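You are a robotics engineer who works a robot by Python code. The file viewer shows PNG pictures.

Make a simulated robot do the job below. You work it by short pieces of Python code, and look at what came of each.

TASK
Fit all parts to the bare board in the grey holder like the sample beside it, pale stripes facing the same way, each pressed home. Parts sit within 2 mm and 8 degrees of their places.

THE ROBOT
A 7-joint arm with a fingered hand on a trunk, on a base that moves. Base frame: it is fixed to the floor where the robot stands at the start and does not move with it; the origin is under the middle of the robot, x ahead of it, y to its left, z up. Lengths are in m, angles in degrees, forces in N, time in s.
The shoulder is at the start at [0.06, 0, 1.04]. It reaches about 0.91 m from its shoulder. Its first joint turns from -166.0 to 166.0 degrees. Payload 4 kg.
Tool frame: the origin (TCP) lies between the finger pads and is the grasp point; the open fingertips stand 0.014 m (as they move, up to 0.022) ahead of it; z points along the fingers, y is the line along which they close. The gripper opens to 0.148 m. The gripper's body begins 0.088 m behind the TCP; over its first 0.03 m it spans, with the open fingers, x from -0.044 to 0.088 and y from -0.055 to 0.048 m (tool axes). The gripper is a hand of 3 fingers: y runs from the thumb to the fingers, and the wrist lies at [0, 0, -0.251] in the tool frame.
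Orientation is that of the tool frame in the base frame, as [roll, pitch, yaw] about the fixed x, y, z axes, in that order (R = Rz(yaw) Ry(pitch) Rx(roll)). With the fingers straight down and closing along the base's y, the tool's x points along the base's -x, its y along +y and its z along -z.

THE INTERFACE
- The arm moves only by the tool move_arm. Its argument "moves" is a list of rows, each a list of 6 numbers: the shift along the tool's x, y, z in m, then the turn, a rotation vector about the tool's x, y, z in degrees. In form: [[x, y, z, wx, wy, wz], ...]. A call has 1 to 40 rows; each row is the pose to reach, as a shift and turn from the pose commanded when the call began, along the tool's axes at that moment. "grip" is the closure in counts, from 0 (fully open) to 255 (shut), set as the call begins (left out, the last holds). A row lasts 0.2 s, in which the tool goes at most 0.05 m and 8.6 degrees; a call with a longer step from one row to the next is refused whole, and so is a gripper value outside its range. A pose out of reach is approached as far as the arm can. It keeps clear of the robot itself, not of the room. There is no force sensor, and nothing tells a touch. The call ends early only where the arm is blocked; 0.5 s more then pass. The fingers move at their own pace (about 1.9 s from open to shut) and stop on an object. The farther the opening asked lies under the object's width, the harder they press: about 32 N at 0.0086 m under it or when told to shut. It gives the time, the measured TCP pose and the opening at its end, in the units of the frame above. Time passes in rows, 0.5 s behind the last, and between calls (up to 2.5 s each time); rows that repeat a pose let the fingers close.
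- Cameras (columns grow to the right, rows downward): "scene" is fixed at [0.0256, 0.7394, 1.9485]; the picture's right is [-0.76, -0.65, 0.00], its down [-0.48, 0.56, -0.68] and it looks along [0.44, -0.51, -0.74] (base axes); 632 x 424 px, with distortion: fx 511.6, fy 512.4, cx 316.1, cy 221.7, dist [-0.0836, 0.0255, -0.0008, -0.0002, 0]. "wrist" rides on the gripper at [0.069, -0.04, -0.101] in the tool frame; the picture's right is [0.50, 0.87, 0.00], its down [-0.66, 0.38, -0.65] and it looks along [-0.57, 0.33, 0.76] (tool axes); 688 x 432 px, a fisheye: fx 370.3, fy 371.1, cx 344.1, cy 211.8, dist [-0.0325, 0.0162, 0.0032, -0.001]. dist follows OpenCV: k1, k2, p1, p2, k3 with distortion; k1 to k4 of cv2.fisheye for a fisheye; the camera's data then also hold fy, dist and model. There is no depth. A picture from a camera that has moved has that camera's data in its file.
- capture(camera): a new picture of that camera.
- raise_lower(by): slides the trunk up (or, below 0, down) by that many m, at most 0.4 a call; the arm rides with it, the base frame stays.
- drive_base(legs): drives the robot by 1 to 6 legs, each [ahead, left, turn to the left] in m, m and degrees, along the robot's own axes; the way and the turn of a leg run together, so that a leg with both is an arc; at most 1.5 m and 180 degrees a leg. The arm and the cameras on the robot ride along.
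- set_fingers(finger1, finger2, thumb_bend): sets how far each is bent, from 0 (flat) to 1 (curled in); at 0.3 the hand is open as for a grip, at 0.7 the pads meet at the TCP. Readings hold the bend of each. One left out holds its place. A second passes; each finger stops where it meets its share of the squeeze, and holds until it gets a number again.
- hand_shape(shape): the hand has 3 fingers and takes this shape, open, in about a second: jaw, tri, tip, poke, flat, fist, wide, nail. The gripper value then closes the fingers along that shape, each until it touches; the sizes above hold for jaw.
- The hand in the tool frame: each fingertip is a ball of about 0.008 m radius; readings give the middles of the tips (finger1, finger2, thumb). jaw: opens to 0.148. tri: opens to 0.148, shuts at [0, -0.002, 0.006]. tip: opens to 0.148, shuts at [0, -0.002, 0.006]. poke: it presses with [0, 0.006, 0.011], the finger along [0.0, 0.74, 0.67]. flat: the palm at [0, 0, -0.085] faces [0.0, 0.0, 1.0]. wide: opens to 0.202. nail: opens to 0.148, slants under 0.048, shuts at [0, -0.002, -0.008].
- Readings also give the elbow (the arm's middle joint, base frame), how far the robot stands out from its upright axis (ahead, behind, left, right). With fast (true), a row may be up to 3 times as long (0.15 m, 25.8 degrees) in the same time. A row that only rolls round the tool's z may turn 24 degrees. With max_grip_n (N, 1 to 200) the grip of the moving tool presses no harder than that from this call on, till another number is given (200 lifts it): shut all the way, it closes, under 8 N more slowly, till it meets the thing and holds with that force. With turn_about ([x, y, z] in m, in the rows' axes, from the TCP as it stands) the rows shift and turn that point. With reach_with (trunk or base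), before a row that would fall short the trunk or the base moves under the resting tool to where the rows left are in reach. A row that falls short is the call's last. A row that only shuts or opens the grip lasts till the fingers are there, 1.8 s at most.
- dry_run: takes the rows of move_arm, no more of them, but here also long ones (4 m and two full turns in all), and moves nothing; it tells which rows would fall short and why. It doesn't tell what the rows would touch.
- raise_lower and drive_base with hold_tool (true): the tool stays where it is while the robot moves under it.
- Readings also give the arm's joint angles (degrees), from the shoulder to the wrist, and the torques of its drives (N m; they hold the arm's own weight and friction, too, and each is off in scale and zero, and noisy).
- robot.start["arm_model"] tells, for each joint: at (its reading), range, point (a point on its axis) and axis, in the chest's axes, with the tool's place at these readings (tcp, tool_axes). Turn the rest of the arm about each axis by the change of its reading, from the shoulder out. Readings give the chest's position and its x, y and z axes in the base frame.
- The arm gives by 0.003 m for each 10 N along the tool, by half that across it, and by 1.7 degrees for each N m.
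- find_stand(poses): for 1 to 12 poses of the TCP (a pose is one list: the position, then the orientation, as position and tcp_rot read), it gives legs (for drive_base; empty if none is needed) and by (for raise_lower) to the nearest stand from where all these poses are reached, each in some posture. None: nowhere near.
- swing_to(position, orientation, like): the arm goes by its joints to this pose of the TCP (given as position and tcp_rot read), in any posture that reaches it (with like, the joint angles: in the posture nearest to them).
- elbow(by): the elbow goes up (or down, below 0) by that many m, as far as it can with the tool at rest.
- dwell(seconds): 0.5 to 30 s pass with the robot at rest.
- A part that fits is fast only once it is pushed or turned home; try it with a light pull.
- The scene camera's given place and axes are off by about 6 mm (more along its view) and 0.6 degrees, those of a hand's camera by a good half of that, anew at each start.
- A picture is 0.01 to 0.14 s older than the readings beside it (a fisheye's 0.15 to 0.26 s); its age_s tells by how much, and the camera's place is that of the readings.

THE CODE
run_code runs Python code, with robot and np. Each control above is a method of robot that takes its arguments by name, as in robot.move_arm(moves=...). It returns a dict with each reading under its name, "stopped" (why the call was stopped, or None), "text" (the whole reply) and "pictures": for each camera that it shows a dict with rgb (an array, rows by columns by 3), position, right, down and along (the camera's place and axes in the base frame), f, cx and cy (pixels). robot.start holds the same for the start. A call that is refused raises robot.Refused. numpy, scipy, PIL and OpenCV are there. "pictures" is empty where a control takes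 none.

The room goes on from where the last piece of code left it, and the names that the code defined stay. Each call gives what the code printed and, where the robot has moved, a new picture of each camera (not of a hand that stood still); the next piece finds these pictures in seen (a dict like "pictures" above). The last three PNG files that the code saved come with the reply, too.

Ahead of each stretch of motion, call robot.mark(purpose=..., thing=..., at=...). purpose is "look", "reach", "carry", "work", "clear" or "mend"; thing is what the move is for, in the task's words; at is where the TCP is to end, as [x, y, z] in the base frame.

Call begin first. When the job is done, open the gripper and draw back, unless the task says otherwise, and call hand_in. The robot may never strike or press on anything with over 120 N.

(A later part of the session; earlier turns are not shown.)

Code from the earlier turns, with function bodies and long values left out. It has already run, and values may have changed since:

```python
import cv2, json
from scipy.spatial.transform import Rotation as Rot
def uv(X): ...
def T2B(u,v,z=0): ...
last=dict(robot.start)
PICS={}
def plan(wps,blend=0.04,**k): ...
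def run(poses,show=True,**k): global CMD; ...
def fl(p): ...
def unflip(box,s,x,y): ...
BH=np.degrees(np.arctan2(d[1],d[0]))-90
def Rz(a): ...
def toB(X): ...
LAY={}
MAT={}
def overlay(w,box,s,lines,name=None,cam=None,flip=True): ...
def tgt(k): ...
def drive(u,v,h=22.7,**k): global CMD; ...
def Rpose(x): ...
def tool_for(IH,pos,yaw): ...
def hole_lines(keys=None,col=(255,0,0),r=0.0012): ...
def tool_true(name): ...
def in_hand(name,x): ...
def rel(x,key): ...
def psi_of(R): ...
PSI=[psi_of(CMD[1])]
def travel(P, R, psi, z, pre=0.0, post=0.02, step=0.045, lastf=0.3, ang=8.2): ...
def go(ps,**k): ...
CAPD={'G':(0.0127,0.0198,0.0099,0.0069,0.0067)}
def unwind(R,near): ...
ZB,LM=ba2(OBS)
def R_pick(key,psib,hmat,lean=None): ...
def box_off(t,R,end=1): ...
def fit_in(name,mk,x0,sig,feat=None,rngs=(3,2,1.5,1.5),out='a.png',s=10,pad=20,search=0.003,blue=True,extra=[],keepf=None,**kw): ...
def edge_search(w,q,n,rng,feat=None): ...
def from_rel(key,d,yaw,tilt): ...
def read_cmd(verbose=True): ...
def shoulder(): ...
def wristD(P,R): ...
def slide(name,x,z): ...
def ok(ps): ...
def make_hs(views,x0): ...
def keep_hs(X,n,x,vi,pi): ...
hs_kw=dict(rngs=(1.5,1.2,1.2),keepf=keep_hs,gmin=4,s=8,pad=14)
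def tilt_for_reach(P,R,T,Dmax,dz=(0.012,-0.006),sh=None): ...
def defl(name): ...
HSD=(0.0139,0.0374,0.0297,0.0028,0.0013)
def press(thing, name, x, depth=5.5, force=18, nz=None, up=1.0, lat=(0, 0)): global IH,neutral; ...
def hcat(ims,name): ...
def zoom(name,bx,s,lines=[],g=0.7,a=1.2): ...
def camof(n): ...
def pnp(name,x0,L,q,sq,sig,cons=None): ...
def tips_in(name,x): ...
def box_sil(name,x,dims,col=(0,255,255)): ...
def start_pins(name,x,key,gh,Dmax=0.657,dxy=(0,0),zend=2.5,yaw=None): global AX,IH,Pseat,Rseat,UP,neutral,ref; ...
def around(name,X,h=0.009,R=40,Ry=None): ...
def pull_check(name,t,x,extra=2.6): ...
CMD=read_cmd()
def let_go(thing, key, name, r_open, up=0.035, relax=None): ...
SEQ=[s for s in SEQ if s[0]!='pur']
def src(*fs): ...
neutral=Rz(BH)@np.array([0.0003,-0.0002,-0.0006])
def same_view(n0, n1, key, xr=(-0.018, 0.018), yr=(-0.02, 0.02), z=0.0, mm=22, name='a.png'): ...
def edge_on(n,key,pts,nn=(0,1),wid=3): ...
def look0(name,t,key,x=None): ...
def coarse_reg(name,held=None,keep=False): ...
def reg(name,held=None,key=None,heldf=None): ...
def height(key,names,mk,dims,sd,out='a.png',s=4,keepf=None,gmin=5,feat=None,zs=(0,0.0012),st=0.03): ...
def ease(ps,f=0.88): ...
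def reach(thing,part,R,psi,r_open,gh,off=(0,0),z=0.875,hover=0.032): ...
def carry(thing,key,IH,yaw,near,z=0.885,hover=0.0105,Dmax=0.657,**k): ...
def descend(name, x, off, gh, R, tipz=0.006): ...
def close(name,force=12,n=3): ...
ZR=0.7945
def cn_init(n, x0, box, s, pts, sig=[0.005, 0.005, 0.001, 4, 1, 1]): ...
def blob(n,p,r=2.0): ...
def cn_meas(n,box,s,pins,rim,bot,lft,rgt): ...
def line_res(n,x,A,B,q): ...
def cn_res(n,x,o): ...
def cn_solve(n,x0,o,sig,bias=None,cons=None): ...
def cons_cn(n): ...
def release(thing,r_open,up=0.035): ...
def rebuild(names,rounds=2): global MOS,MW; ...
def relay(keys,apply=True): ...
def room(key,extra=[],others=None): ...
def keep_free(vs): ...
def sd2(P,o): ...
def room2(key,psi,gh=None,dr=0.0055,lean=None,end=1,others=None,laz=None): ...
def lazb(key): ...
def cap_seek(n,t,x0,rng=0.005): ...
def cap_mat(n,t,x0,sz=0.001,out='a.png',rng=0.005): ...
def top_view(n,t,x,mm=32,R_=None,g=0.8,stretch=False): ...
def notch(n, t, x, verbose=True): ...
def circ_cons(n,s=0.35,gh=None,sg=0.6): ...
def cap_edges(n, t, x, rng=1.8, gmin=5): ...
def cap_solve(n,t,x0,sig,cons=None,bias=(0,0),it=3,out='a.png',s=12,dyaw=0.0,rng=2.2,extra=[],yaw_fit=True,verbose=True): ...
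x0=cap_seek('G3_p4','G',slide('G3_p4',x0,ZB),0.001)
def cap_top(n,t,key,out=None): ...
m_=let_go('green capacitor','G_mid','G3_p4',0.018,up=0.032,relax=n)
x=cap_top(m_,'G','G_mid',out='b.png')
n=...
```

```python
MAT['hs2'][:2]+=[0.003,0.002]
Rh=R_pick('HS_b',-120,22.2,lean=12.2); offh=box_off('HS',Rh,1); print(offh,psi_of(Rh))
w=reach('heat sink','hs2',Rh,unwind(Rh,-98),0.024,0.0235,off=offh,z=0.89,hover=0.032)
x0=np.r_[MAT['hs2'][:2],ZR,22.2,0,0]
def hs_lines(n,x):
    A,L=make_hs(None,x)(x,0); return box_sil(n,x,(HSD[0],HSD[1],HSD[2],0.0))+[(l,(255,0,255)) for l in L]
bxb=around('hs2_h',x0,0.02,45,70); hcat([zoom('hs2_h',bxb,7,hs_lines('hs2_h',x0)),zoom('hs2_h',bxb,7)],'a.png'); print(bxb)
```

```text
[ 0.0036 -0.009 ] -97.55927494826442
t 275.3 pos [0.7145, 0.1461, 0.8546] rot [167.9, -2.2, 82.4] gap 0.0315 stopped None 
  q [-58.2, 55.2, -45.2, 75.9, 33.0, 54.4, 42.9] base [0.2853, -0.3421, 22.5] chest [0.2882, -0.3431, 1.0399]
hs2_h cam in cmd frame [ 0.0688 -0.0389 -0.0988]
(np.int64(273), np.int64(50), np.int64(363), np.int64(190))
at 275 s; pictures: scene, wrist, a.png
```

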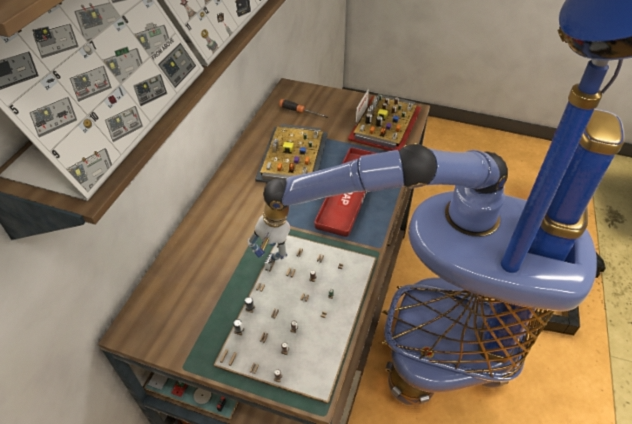

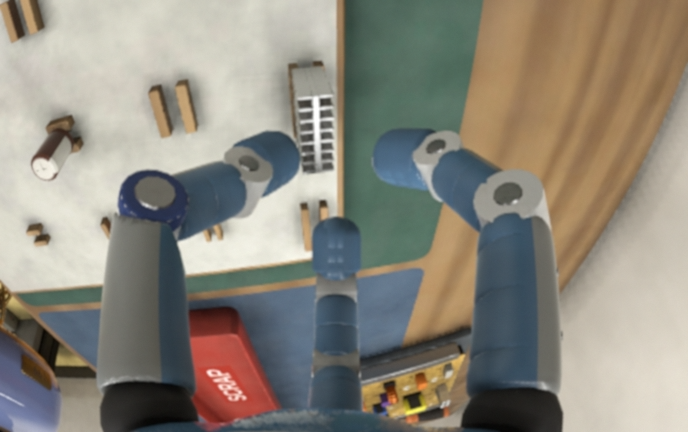

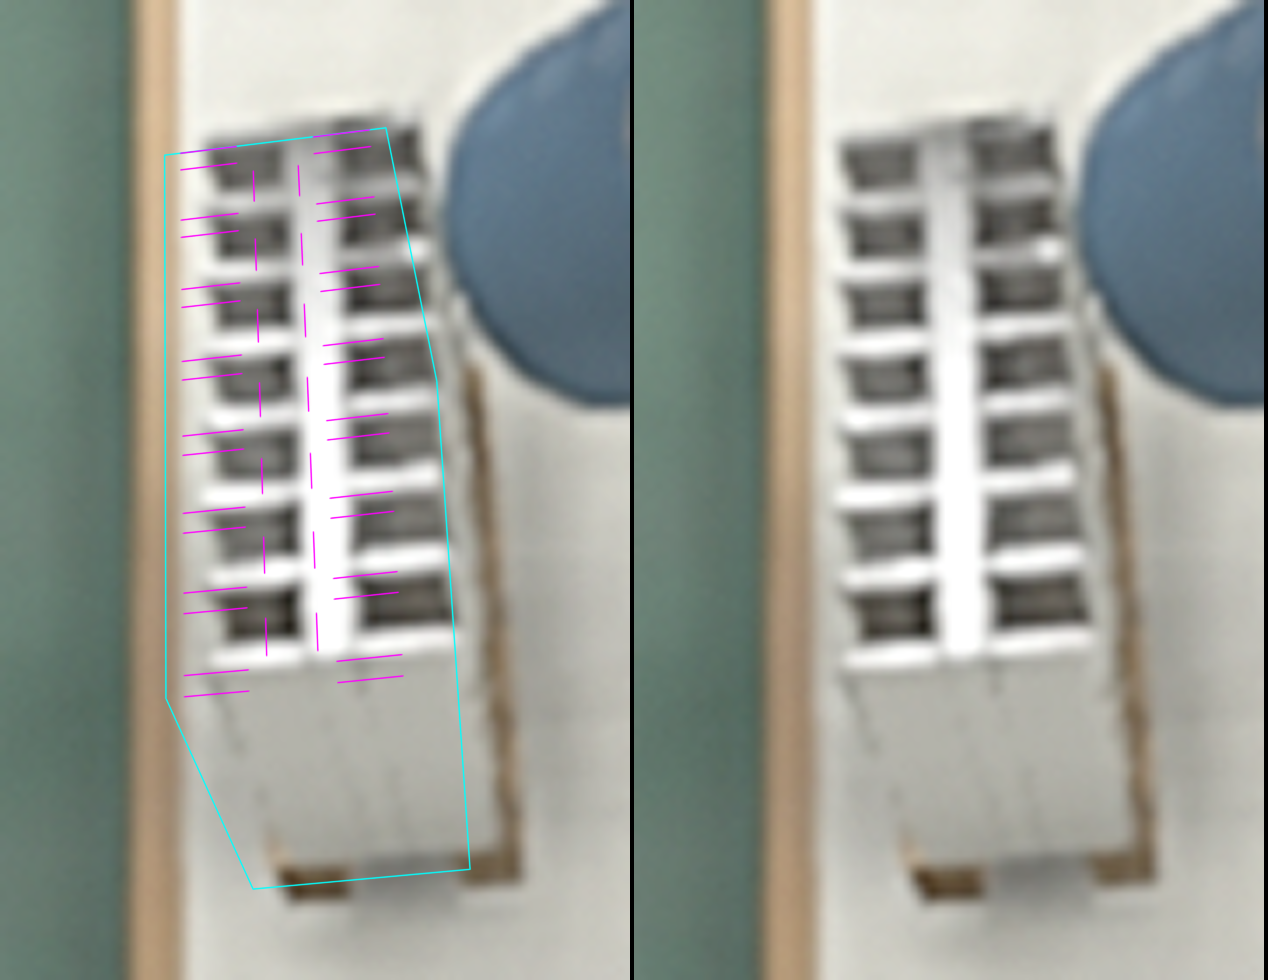

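```python
def hs_init(n,x0,box,s,pts,sig=[.004,.004,.001,3,1,1]):
    # corners of the top in the flipped picture: far-left, far-right, near-left, near-right (end finger at the top)
    w_,l_,h_=HSD[:3]; L=[[w_/2,-l_/2,h_],[-w_/2,-l_/2,h_],[w_/2,l_/2,h_],[-w_/2,l_/2,h_]]; q=np.array([unflip(box,s,*p) for p in pts]); return pnp(n,x0,L,q,np.full(4,0.8),sig)
x1=hs_init('hs2_h',x0,bxb,7,[(198,128),(420,103),(205,672),(465,648)])
x=fit_in('hs2_h',make_hs,x1,[.001,.001,.001,2,.2,.2],search=0,out='b.png',**hs_kw)
```

```text
sd [0.6  0.71 0.84] [0.5 0.8 0.9] res px [[-0.1, -0.3], [-0.0, 0.0], [-0.2, -0.0], [0.3, 0.2]] tips in part [[24.0, 2.5, 57.2], [3.8, -32.9, 54.9], [-16.2, 2.6, 48.5]]
hs2_h [ 0.7111  0.1524  0.7944 21.8975 -0.0072 -0.2633] sd [0.1  0.13 0.2 ] [0.1 0.1 0.2] e 0.13 in tool [  3.9 -18.1  57.5]
at 275 s; pictures: b.png
```

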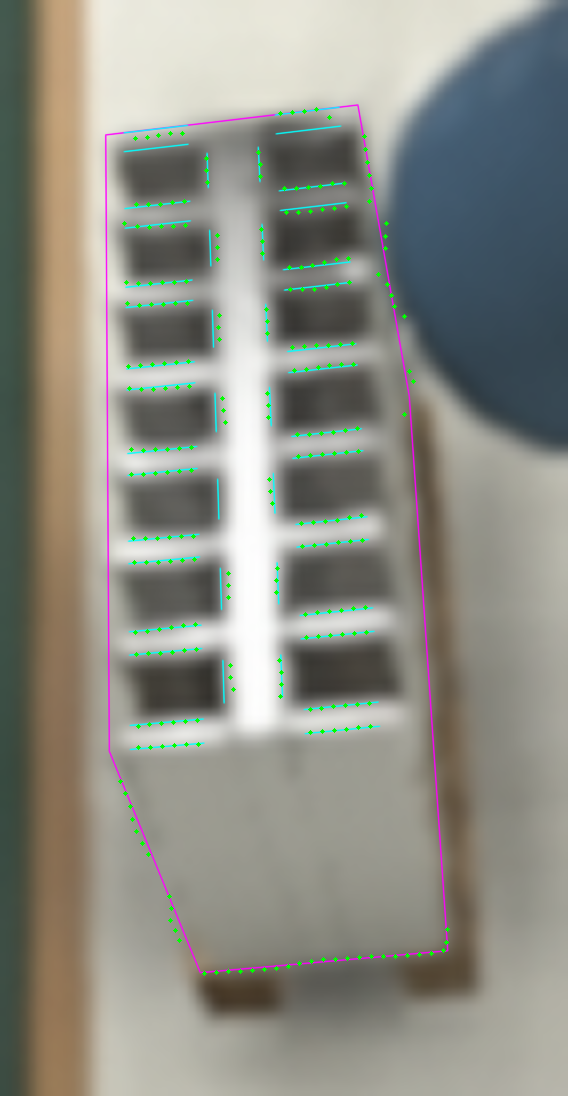

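```python
Rh=R_pick('HS_b',-120,21.9,lean=12.2)
descend('hs2_h',x,offh,0.0238,Rh)
xg=fit_in('hs2_g',make_hs,np.r_[x[:4],0,0],[.002,.002,.002,2,.3,.3],search=0.002,out='b.png',**hs_kw); tips_in('hs2_g',xg)
```

```text
correction mm [ -2.6  -2.1 -30.2]
hs2_g cam in cmd frame [ 0.0689 -0.04   -0.0999]
hs2_g [ 0.7107  0.1536  0.7949 22.5855  0.0658 -0.2493] sd [0.09 0.11 0.14] [0.1 0.1 0.1] e 0.18 in tool [ 7.8 -9.7 29. ]
tips in part [[20.0, 1.6, 27.9], [-0.3, -33.7, 25.7], [-20.1, 1.8, 19.1]]
at 277 s; pictures: scene, wrist, b.png
```

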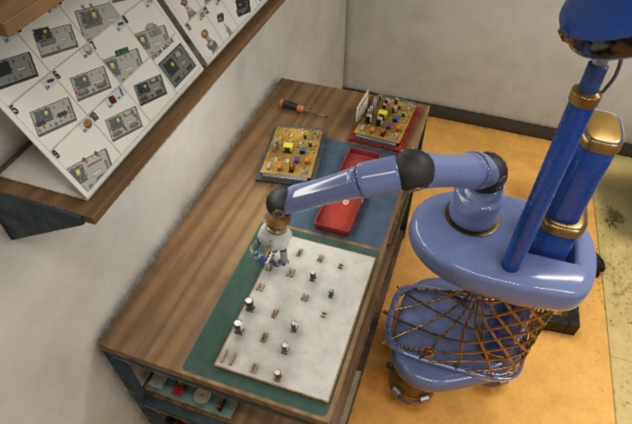

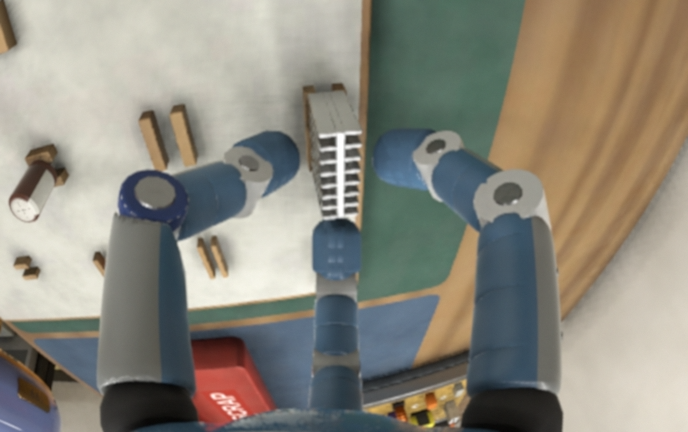

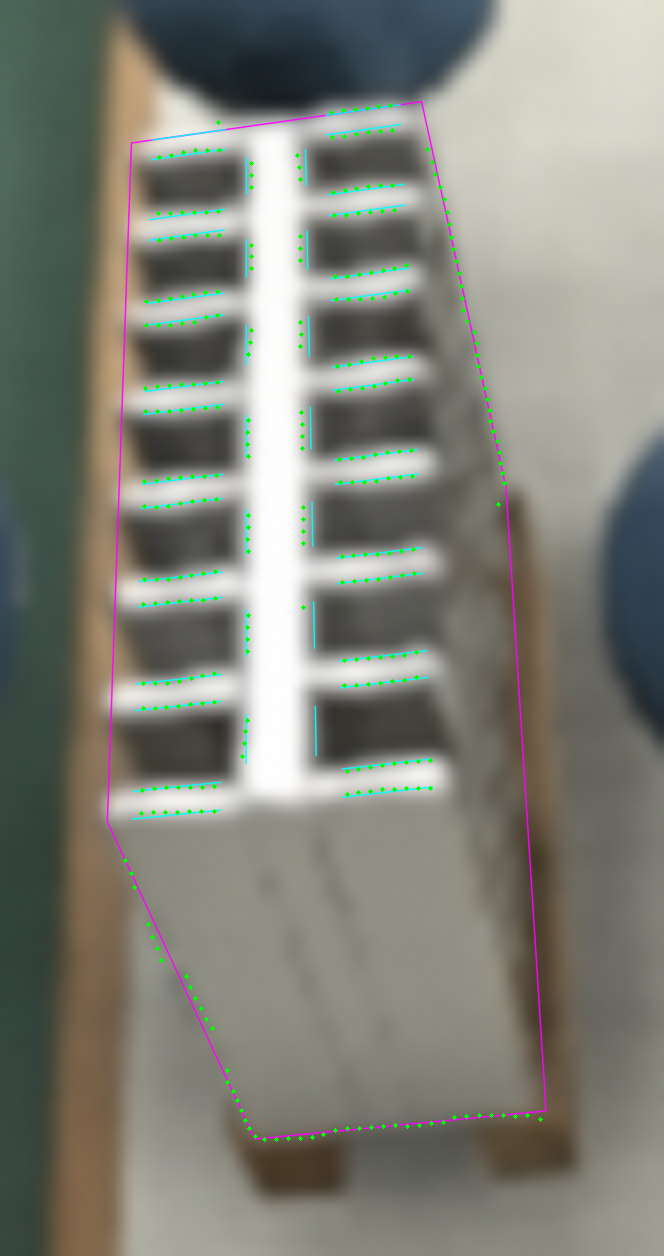

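```python
close('hs2_c',force=8,n=3)
xc=fit_in('hs2_c',make_hs,np.r_[xg[:4],0,0],[.002,.002,.001,2,3,3],search=0.002,out='b.png',**hs_kw); tips_in('hs2_c',xc)
```

```text
t 278.3 pos [0.7125, 0.1431, 0.8243] rot [167.9, -2.2, 82.4] gap 0.0155 stopped None 
  q [-58.0, 57.0, -43.5, 77.8, 34.0, 50.7, 42.5] base [0.2854, -0.3421, 22.5] chest [0.2882, -0.3431, 1.0399]
hs2_c cam in cmd frame [ 0.0688 -0.04   -0.0999]
[[0.0133, 0.0084, 0.0058], [-0.013, 0.0066, 0.0048], [0.0003, -0.014, 0.0054]]
hs2_c [ 0.712   0.1538  0.796  23.8106 -0.2976 -3.5742] sd [0.12 0.12 0.14] [0.1 0.1 0.2] e 0.17 in tool [ 8.4 -8.3 28.1]
tips in part [[13.3, -3.5, 24.7], [-2.1, -25.0, 24.4], [-12.3, -2.9, 21.3]]
at 278 s; pictures: scene, wrist, b.png
```

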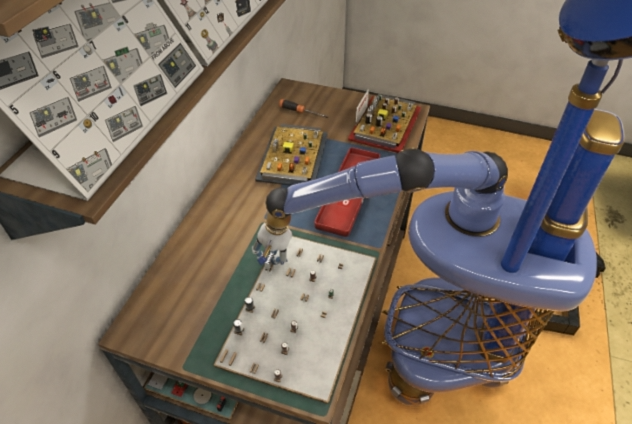

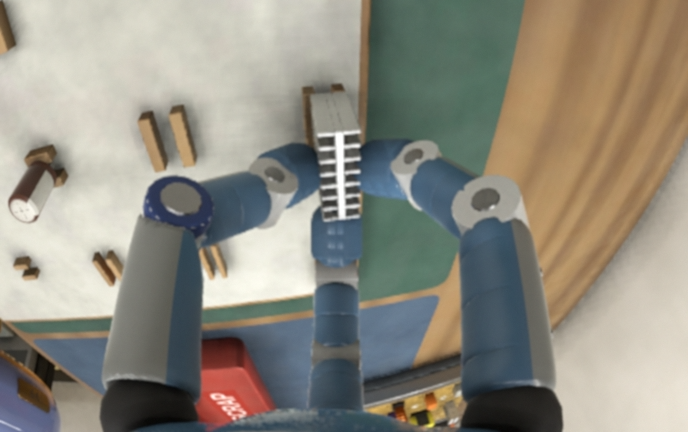

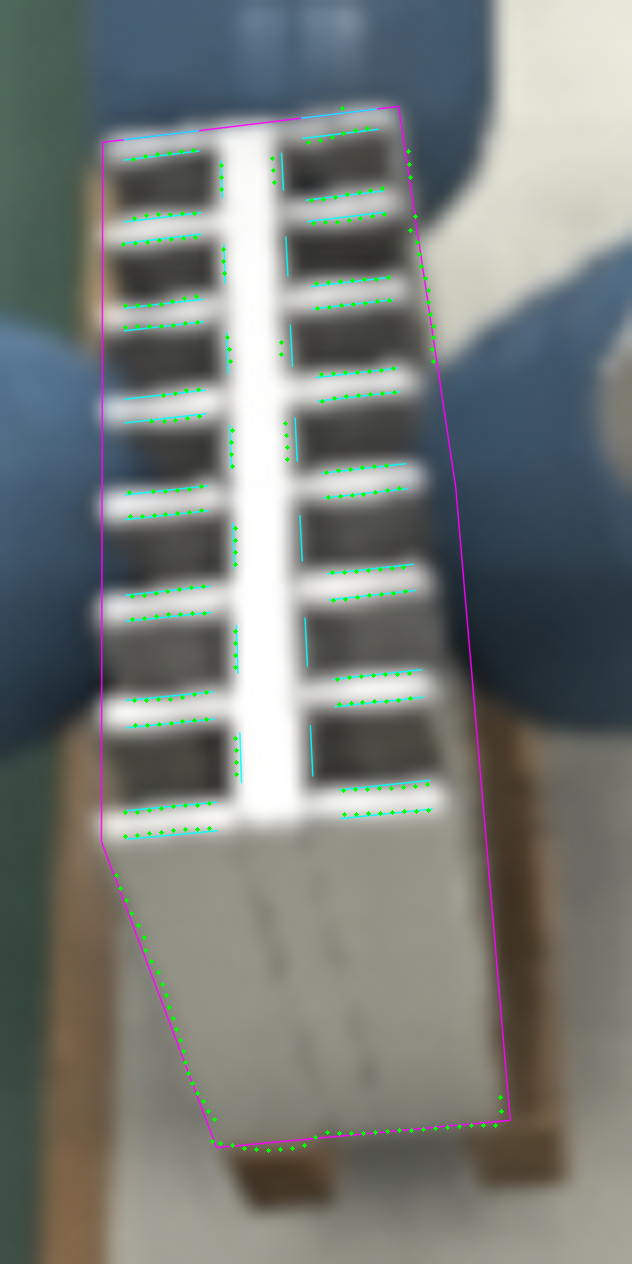

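```python
def carry_drive(thing,key,IH,near,v,z=0.885,hover=0.0105,Dmax=0.657,yaw=None):
    global CMD
    yaw=BH if yaw is None else yaw
    T=tgt(key); d=T2B(0.133,v)-T2B(*uv(np.array(last['chest position']))[0][:2]); d=np.r_[d[:2],0]
    P,R=tool_for(IH,T,yaw); robot.mark(purpose='carry',thing=thing,at=fl(P))
    P,R,ax,a=tilt_for_reach(P-d,R,T-d,Dmax-0.002,dz=(z-P[2],0)); psi=unwind(R,near); print('tilt',a,'lean %.1f'%np.degrees(np.arccos(min(1,-R[2,2]))))
    ps=travel(P+ax*(z-P[2])/ax[2],R,psi,z,pre=0.02,post=0,lastf=0.35); ok(ps); go(ps,show=False)
    drive(0.133,v); CMD=read_cmd(); PSI[0]=unwind(CMD[1],PSI[0])
    P,R=tool_for(IH,T,yaw); P,R,ax,a=tilt_for_reach(P,R,T,Dmax,dz=(0.02,0)); print('tilt',a)
    ps=ease(plan([(P+ax*(hover+0.6*(z-P[2]-hover)),R),(P+ax*hover,R)],blend=0.008,step=0.018,ang=4,first=0.6,lastf=0.3)); ok(ps); return run(ps)
IH=in_hand('hs2_c',xc); SEQ.append(('hs2','HS_b'))
carry_drive('heat sink','HS_b',IH,-89,-0.532,z=0.89,hover=0.012)
x0=look0('hs2_p','HS','HS_b')
bxh=(280,70,390,230); hcat([zoom('hs2_p',bxh,6,hs_lines('hs2_p',x0)+hole_lines(['HS_b'])),zoom('hs2_p',bxh,6)],'a.png')
```

```text
tilt 4.5 lean 13.2
t 282.9 pos [1.0716, -0.2764, 0.8879] rot [167.2, -3.4, 89.8] gap 0.0155 stopped None 
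  q [1.1, 67.8, -37.4, 34.9, 37.5, 70.7, 0.9] base [0.3252, -0.4386, 22.7] chest [0.3276, -0.4389, 1.0375]
base uv [ 0.1328 -0.5313  1.0375] 22.631324103790252 [0.793, 0.291, 0.335, 0.292]
cmd [ 1.0705 -0.2773  0.8889] res 0.0004 vs CMD mm [ 0.46 -0.55 -1.11] [ 0.09 -0.   -0.09]
tilt 3.3000000000000003
t 284.4 pos [1.0741, -0.2768, 0.8481] rot [168.1, -3.0, 89.7] gap 0.0156 stopped None 
  q [2.2, 72.3, -36.2, 32.1, 37.5, 69.4, 1.7] base [0.325, -0.4382, 22.7] chest [0.327, -0.4376, 1.0384]
hs2_p cam in cmd frame [ 0.0692 -0.0398 -0.0996]
hs2_p dense n 30028 corr 0.97 del [-1.24 -0.2  -0.11  1.27 -1.13  3.59] last step 0.00
pred off mm [-0.42  0.97 10.63] yaw -0.2 tilt [-1.  -3.4]  tool-cmd mm [ 0.07  0.68 -1.38] [[0.0144, 0.0078, 0.0055], [-0.013, 0.0066, 0.0048], [0.0003, -0.014, 0.0054]]
at 284 s; pictures: scene, wrist, a.png
```

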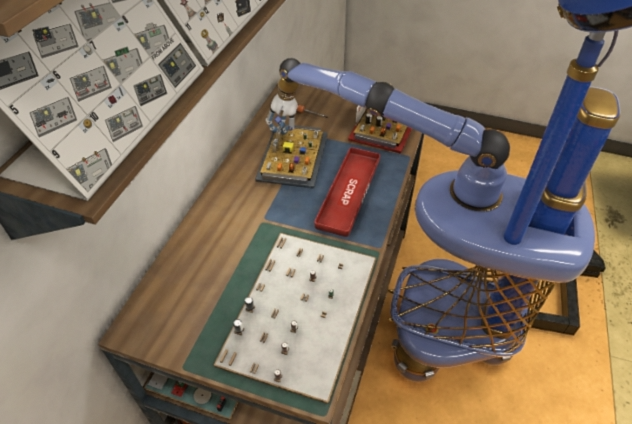

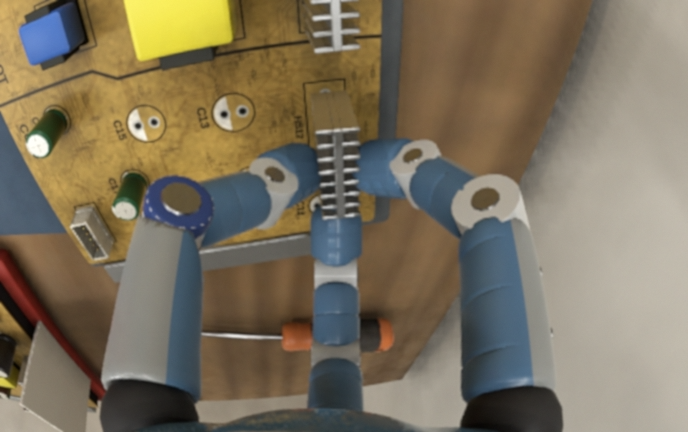

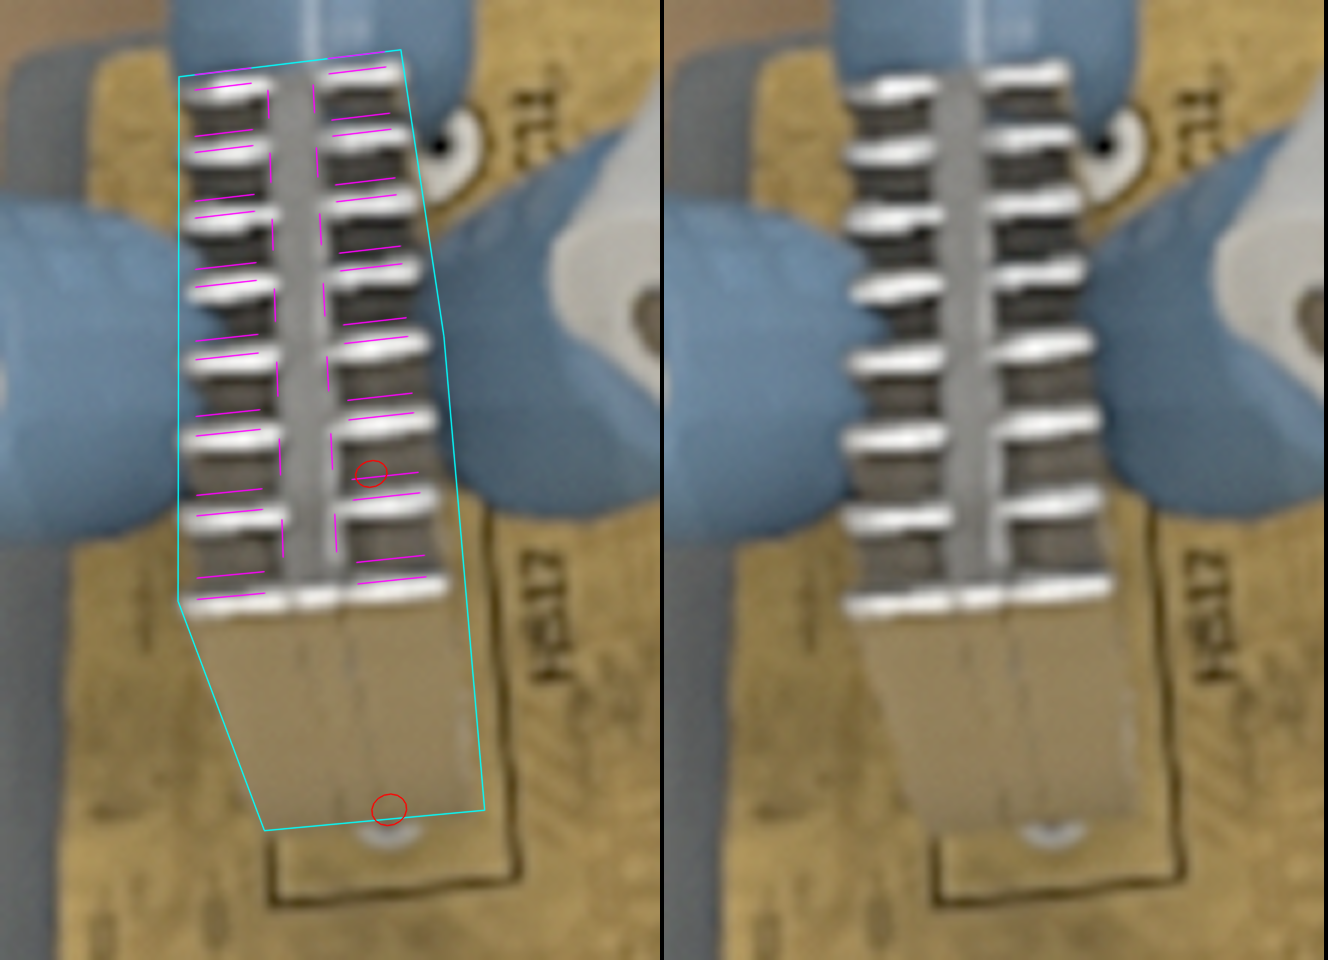

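```python
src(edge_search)
x1=hs_init('hs2_p',x0,bxh,6,[(182,86),(404,62),(184,616),(450,594)],sig=[.001,.001,.0005,2,1.5,1.5]); print(rel(x1,'HS_b'))
x=fit_in('hs2_p',make_hs,x1,[.002,.002,.001,2,3,3],search=0,out='b.png',extra=hole_lines(['HS_b']),**hs_kw); tips_in('hs2_p',x); print(rel(x,'HS_b'))
def sat_zoom(n,box,s,lines=[],k=6):
    w=dict(PICS[n]); I=cv2.GaussianBlur(w['rgb'].astype(np.float32),(0,0),0.6); S=I[...,2]/(I[...,0]+I[...,1]+1)*2; v=np.median(S[box[1]:box[3],box[0]:box[2]]); w['rgb']=np.repeat(np.clip(110+(S-v)*150*k,0,255).astype(np.uint8)[...,None],3,2); return overlay(w,box,s,lines,cam=camof(n))
hcat([sat_zoom('hs2_p',(295,75,370,140),12,box_sil('hs2_p',x,(HSD[0],HSD[1],HSD[2],0.0)),k=4),zoom('hs2_p',(295,75,370,140),12)],'a.png')
```

```text
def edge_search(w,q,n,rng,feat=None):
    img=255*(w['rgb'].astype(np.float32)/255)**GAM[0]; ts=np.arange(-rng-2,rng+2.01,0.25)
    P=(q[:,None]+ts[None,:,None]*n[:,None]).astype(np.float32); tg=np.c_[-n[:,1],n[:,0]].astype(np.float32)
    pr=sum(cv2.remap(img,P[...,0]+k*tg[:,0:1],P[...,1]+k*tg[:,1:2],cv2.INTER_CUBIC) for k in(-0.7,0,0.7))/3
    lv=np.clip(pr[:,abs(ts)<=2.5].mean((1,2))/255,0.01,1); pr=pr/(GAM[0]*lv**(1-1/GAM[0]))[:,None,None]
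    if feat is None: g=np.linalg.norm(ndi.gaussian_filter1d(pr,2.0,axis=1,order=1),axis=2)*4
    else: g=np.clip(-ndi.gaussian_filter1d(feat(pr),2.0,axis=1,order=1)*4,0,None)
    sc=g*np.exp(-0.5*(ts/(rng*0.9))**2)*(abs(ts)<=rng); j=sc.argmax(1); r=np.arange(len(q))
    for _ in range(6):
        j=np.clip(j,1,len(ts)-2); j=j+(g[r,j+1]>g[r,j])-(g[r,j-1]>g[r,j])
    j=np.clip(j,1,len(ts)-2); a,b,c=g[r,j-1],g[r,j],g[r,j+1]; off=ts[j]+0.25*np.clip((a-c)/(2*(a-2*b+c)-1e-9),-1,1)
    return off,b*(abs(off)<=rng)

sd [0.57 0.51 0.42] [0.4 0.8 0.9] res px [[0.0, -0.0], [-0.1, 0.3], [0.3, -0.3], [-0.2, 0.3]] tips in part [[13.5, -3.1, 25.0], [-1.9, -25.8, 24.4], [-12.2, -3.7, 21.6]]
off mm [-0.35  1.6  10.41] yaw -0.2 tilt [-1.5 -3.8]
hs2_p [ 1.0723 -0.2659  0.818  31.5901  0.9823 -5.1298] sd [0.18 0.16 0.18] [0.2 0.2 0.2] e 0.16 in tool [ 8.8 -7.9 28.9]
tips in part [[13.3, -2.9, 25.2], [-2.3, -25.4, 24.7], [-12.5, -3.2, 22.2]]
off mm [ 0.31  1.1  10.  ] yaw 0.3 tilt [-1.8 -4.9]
at 284 s; pictures: b.png, a.png
```

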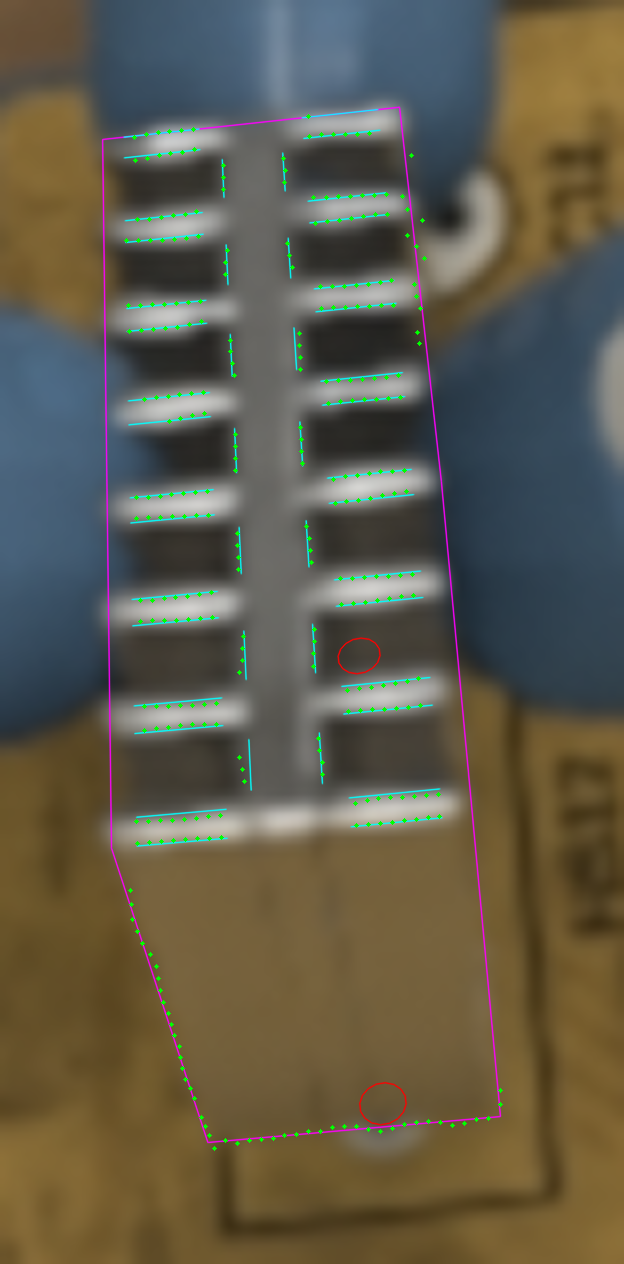

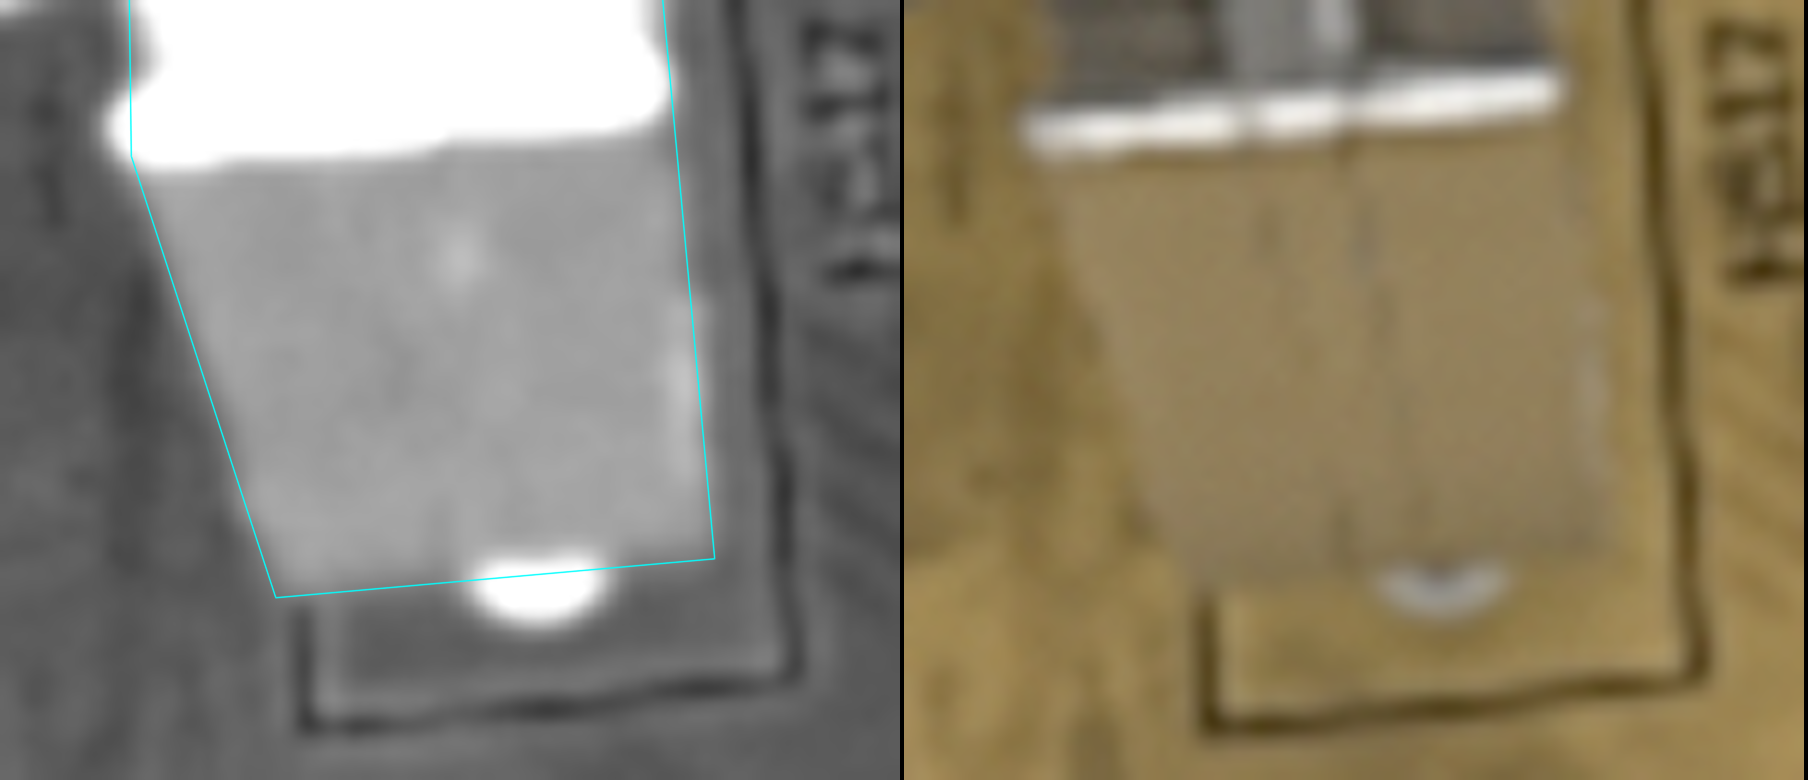

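```python
start_pins('hs2_p',x,'HS_b',0.024,Dmax=0.658,zend=2.5)
x0=look0('hs2_p2','HS','HS_b'); defl('hs2_p2')
x=fit_in('hs2_p2',make_hs,x0,[.002,.002,.001,2,3,3],search=0,out='b.png',extra=hole_lines(['HS_b']),**hs_kw); tips_in('hs2_p2',x); print(rel(x,'HS_b'))
```

```text
part tilt for reach 4.8 hand lean 11.6
t 285.5 pos [1.076, -0.2777, 0.8416] rot [168.6, -2.7, 89.8] gap 0.0157 stopped None 
  q [3.0, 73.9, -36.2, 29.7, 37.3, 70.2, 2.4] base [0.325, -0.4382, 22.7] chest [0.327, -0.4376, 1.0384]
hs2_p2 cam in cmd frame [ 0.0695 -0.0408 -0.1004]
hs2_p2 dense n 28540 corr 0.97 del [-0.7   0.09 -0.1  -1.12 -1.06  2.98] last step 0.00
pred off mm [0.05 0.02 3.71] yaw 0.3 tilt [-1.9 -4.4]  tool-cmd mm [-0.11  0.95 -0.11] [[0.0144, 0.0078, 0.0055], [-0.013, 0.0066, 0.0048], [0.0003, -0.014, 0.0054]]
defl [-0.19  0.27  1.27] F [ 1.  -0.9 -0.6]
hs2_p2 TCP over board 33.1 tip centres [29.9 29.  25. ]
hs2_p2 [ 1.0727 -0.2671  0.8116 30.9068  0.2383 -5.1824] sd [0.22 0.22 0.23] [0.2 0.2 0.3] e 0.19 in tool [ 8.7 -7.9 29. ]
tips in part [[13.5, -2.9, 25.3], [-1.8, -25.6, 24.6], [-12.3, -3.5, 22.4]]
off mm [ 0.   -0.08  3.57] yaw -0.4 tilt [-2.5 -4.6]
at 286 s; pictures: scene, wrist, b.png
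```

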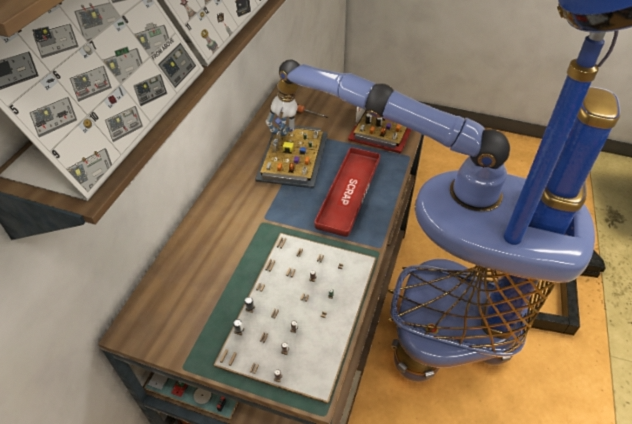

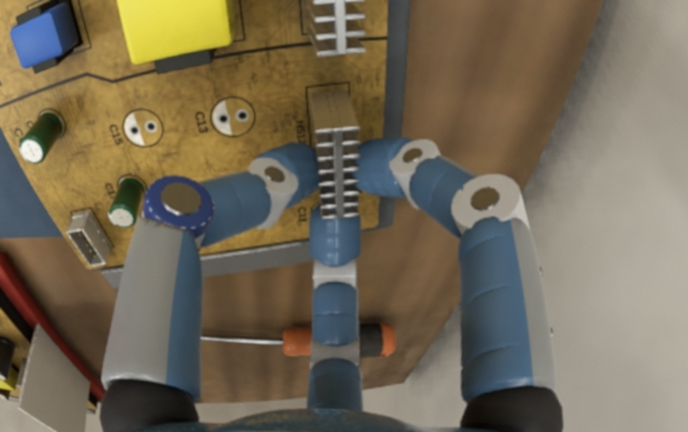

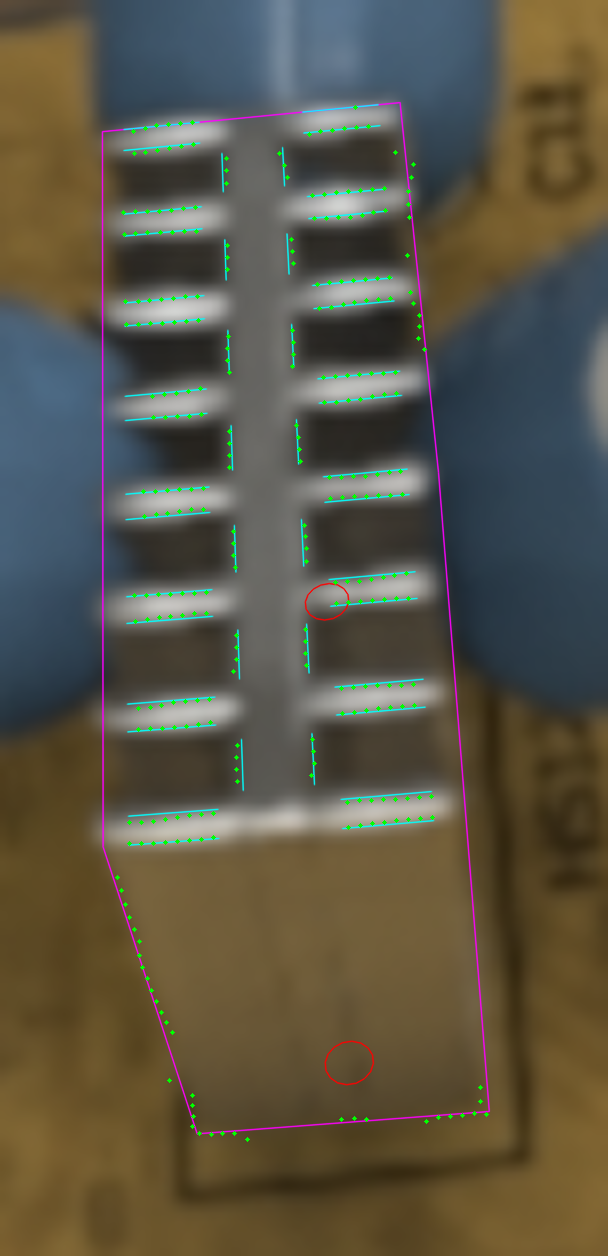

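```python
def press2(thing,name,x,key,gh,depth=6.8,force=16,nz=-0.5,Dmax=0.659,up=1.0,lat=(0,0),dry_=False):
    # turn the part upright about its foot as far as the reach allows, shift the grip over the foot for the rest, and press
    global IH,neutral
    IH=in_hand(name,x); neutral[2]=nz*1e-3; T=tgt(key)+Rz(BH)@[lat[0],lat[1],0]; p,Rt=tool_true(name)
    P,R=tool_for(IH,T,x[3]); R=R@Rt.T@CMD[1]; P=P-neutral; Tc=T-neutral
    for a_ in np.arange(0,15,0.1):
        sh=shoulder(); d=(P-sh)*[1,1,0]; d/=np.linalg.norm(d); D=Rot.from_rotvec(np.array([d[1],-d[0],0])*np.radians(a_)).as_matrix(); P2=Tc+D@(P-Tc)-D[:,2]*[1,1,0]*gh*up; R2=D@R
        if max(np.linalg.norm(P2+[0,0,z]-0.251*R2[:,2]-sh) for z in(0.003,-depth*1e-3))<=Dmax: break
    P0,R0=CMD[0].copy(),CMD[1].copy(); Pe=P2-[0,0,depth*1e-3]; rv=Rot.from_matrix(R2@R0.T).as_rotvec(); print('left to the fingers %.1f deg; turn %.1f; shift'%(a_,np.degrees(np.linalg.norm(rv))),((Pe-P0)@Rz(BH)*1e3).round(2))
    ps=[(P0+(Pe-P0)*[min(1,1.8*f),min(1,1.8*f),f],Rot.from_rotvec(rv*min(1,2.2*f)).as_matrix()@R0) for f in(0.22,0.5,0.78,0.95,1,1.01)]; ok(ps)
    if dry_: return
    robot.mark(purpose='work',thing=thing,at=fl(p-[0,0,x[2]-ZB])); return run(ps,grip=255,max_grip_n=force)
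for Dm in(0.659,0.661,0.663):
    try: press2('heat sink','hs2_p2',x,'HS_b',0.024,Dmax=Dm,dry_=True); print(Dm,'ok')
    except RuntimeError: print(Dm,'no')
```

```text
left to the fingers 5.3 deg; turn 0.8; shift [  1.68  -0.76 -10.12]
0.659 ok
left to the fingers 4.8 deg; turn 0.8; shift [  1.73  -0.77 -10.12]
0.661 ok
left to the fingers 4.4 deg; turn 1.1; shift [  1.76  -0.78 -10.12]
0.663 ok
at 286 s; pictures: scene, wrist
```

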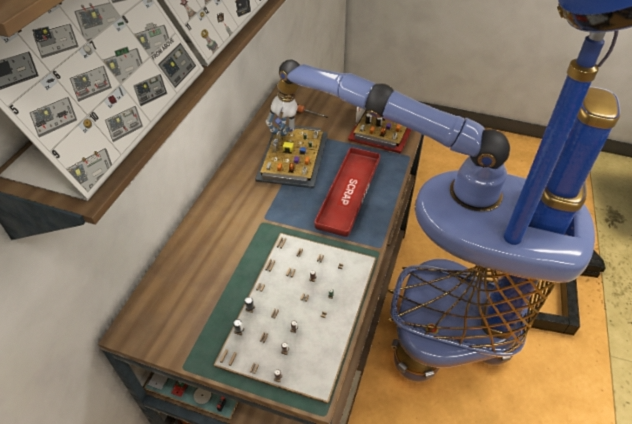

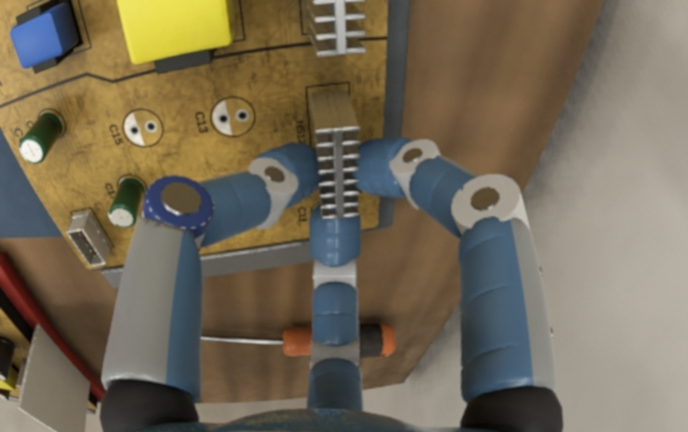

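```python
for Dm in(0.666,0.669,0.672,0.676,0.68):
    try: press2('heat sink','hs2_p2',x,'HS_b',0.024,Dmax=Dm,dry_=True); print(Dm,'ok')
    except RuntimeError: print(Dm,'no')
print(wristD(*CMD)); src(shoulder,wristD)
```

```text
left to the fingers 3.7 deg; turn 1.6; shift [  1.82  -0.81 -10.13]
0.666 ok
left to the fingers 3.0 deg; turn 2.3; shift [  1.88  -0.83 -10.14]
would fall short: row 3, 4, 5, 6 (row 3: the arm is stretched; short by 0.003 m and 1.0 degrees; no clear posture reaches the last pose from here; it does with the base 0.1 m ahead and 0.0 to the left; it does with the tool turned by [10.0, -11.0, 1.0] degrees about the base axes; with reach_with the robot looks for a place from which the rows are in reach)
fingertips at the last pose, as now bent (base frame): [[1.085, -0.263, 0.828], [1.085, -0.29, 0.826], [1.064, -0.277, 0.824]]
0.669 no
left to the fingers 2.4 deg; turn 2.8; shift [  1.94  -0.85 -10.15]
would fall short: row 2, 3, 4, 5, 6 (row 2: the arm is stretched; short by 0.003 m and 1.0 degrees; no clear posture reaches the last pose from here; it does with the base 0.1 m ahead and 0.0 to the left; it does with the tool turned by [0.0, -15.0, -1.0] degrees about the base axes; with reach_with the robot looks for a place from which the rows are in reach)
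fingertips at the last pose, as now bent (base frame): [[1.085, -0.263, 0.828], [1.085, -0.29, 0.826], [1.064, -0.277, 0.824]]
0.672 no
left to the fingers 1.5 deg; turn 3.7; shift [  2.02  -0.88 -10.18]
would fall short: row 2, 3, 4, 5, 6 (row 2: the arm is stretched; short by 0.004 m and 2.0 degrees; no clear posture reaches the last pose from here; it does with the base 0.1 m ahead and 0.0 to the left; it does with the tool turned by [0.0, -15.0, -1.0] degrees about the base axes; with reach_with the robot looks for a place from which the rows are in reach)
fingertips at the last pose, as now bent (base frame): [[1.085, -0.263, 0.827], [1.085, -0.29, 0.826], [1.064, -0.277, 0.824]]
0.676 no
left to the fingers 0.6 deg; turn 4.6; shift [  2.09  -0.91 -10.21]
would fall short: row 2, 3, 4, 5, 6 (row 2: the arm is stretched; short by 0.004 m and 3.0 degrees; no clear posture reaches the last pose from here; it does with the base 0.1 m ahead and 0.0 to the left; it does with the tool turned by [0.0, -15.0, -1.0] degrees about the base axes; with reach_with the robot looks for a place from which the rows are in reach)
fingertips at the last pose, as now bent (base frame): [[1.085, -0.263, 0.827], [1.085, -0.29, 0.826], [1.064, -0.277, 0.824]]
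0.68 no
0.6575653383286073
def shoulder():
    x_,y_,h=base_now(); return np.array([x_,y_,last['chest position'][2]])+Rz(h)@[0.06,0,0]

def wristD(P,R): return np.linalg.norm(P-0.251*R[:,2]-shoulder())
at 286 s; pictures: scene, wrist
```

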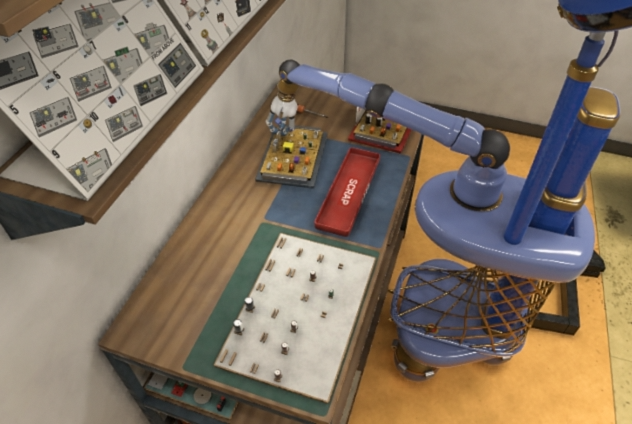

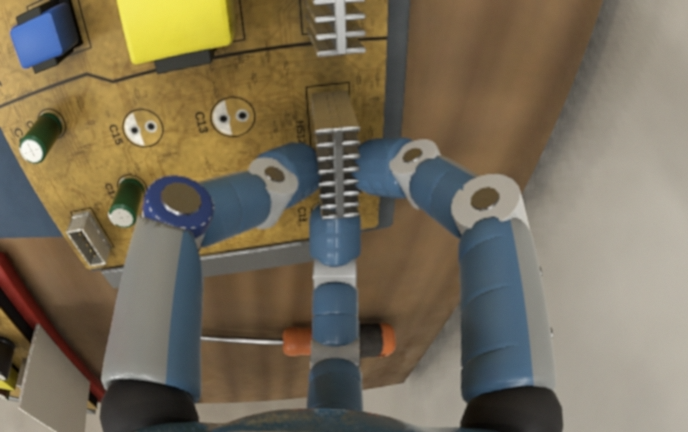

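```python
press2('heat sink','hs2_p2',x,'HS_b',0.024,Dmax=0.660,depth=7.2,force=13,up=1.15)
x0=look0('hs2_p3','HS','HS_b'); defl('hs2_p3')
x0=from_rel('HS_b',[0,0,0.1],0,[-0.5,-1.5])
hcat([zoom('hs2_p3',bxh,6,hs_lines('hs2_p3',x0)),zoom('hs2_p3',bxh,6)],'a.png')
x=fit_in('hs2_p3',make_hs,x0,[.002,.002,.001,2,3,3],search=0.001,out='b.png',extra=hole_lines(['HS_b']),**hs_kw); tips_in('hs2_p3',x); print(rel(x,'HS_b'))
```

```text
left to the fingers 5.1 deg; turn 0.8; shift [  2.    -0.87 -10.52]
t 286.8 pos [1.0779, -0.2773, 0.8367] rot [168.9, -3.6, 89.8] gap 0.017 stopped None 
  q [4.4, 75.6, -35.5, 26.6, 37.7, 71.2, 2.8] base [0.325, -0.4382, 22.7] chest [0.3265, -0.4391, 1.0389]
hs2_p3 cam in cmd frame [ 0.0692 -0.0404 -0.106 ]
hs2_p3 dense n 27896 corr 0.97 del [-0.55  0.61 -0.09  0.49  2.02  1.9 ] last step 0.00
pred off mm [ 1.58 -0.56 -1.37] yaw -0.3 tilt [-1.5 -4.9]  tool-cmd mm [-0.68  0.83  5.38] [[0.0138, 0.0069, 0.005], [-0.0125, 0.0066, 0.0038], [0.0, -0.0126, 0.0046]]
defl [-0.75  0.14  5.88] F [  2.9  -0.7 -11.9]
hs2_p3 TCP over board 27.9 tip centres [25.3 24.7 21. ]
hs2_p3 [ 1.0725 -0.2671  0.8081 30.8884 -0.5667 -0.4658] sd [0.2  0.17 0.19] [0.2 0.2 0.3] e 0.18 in tool [ 8.4 -9.3 27.2]
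tips in part [[11.9, -3.1, 25.2], [-2.1, -25.3, 24.3], [-11.5, -4.7, 20.9]]
off mm [-0.14 -0.03  0.08] yaw -0.4 tilt [-0.7 -0.1]
at 287 s; pictures: scene, wrist, a.png, b.png
```

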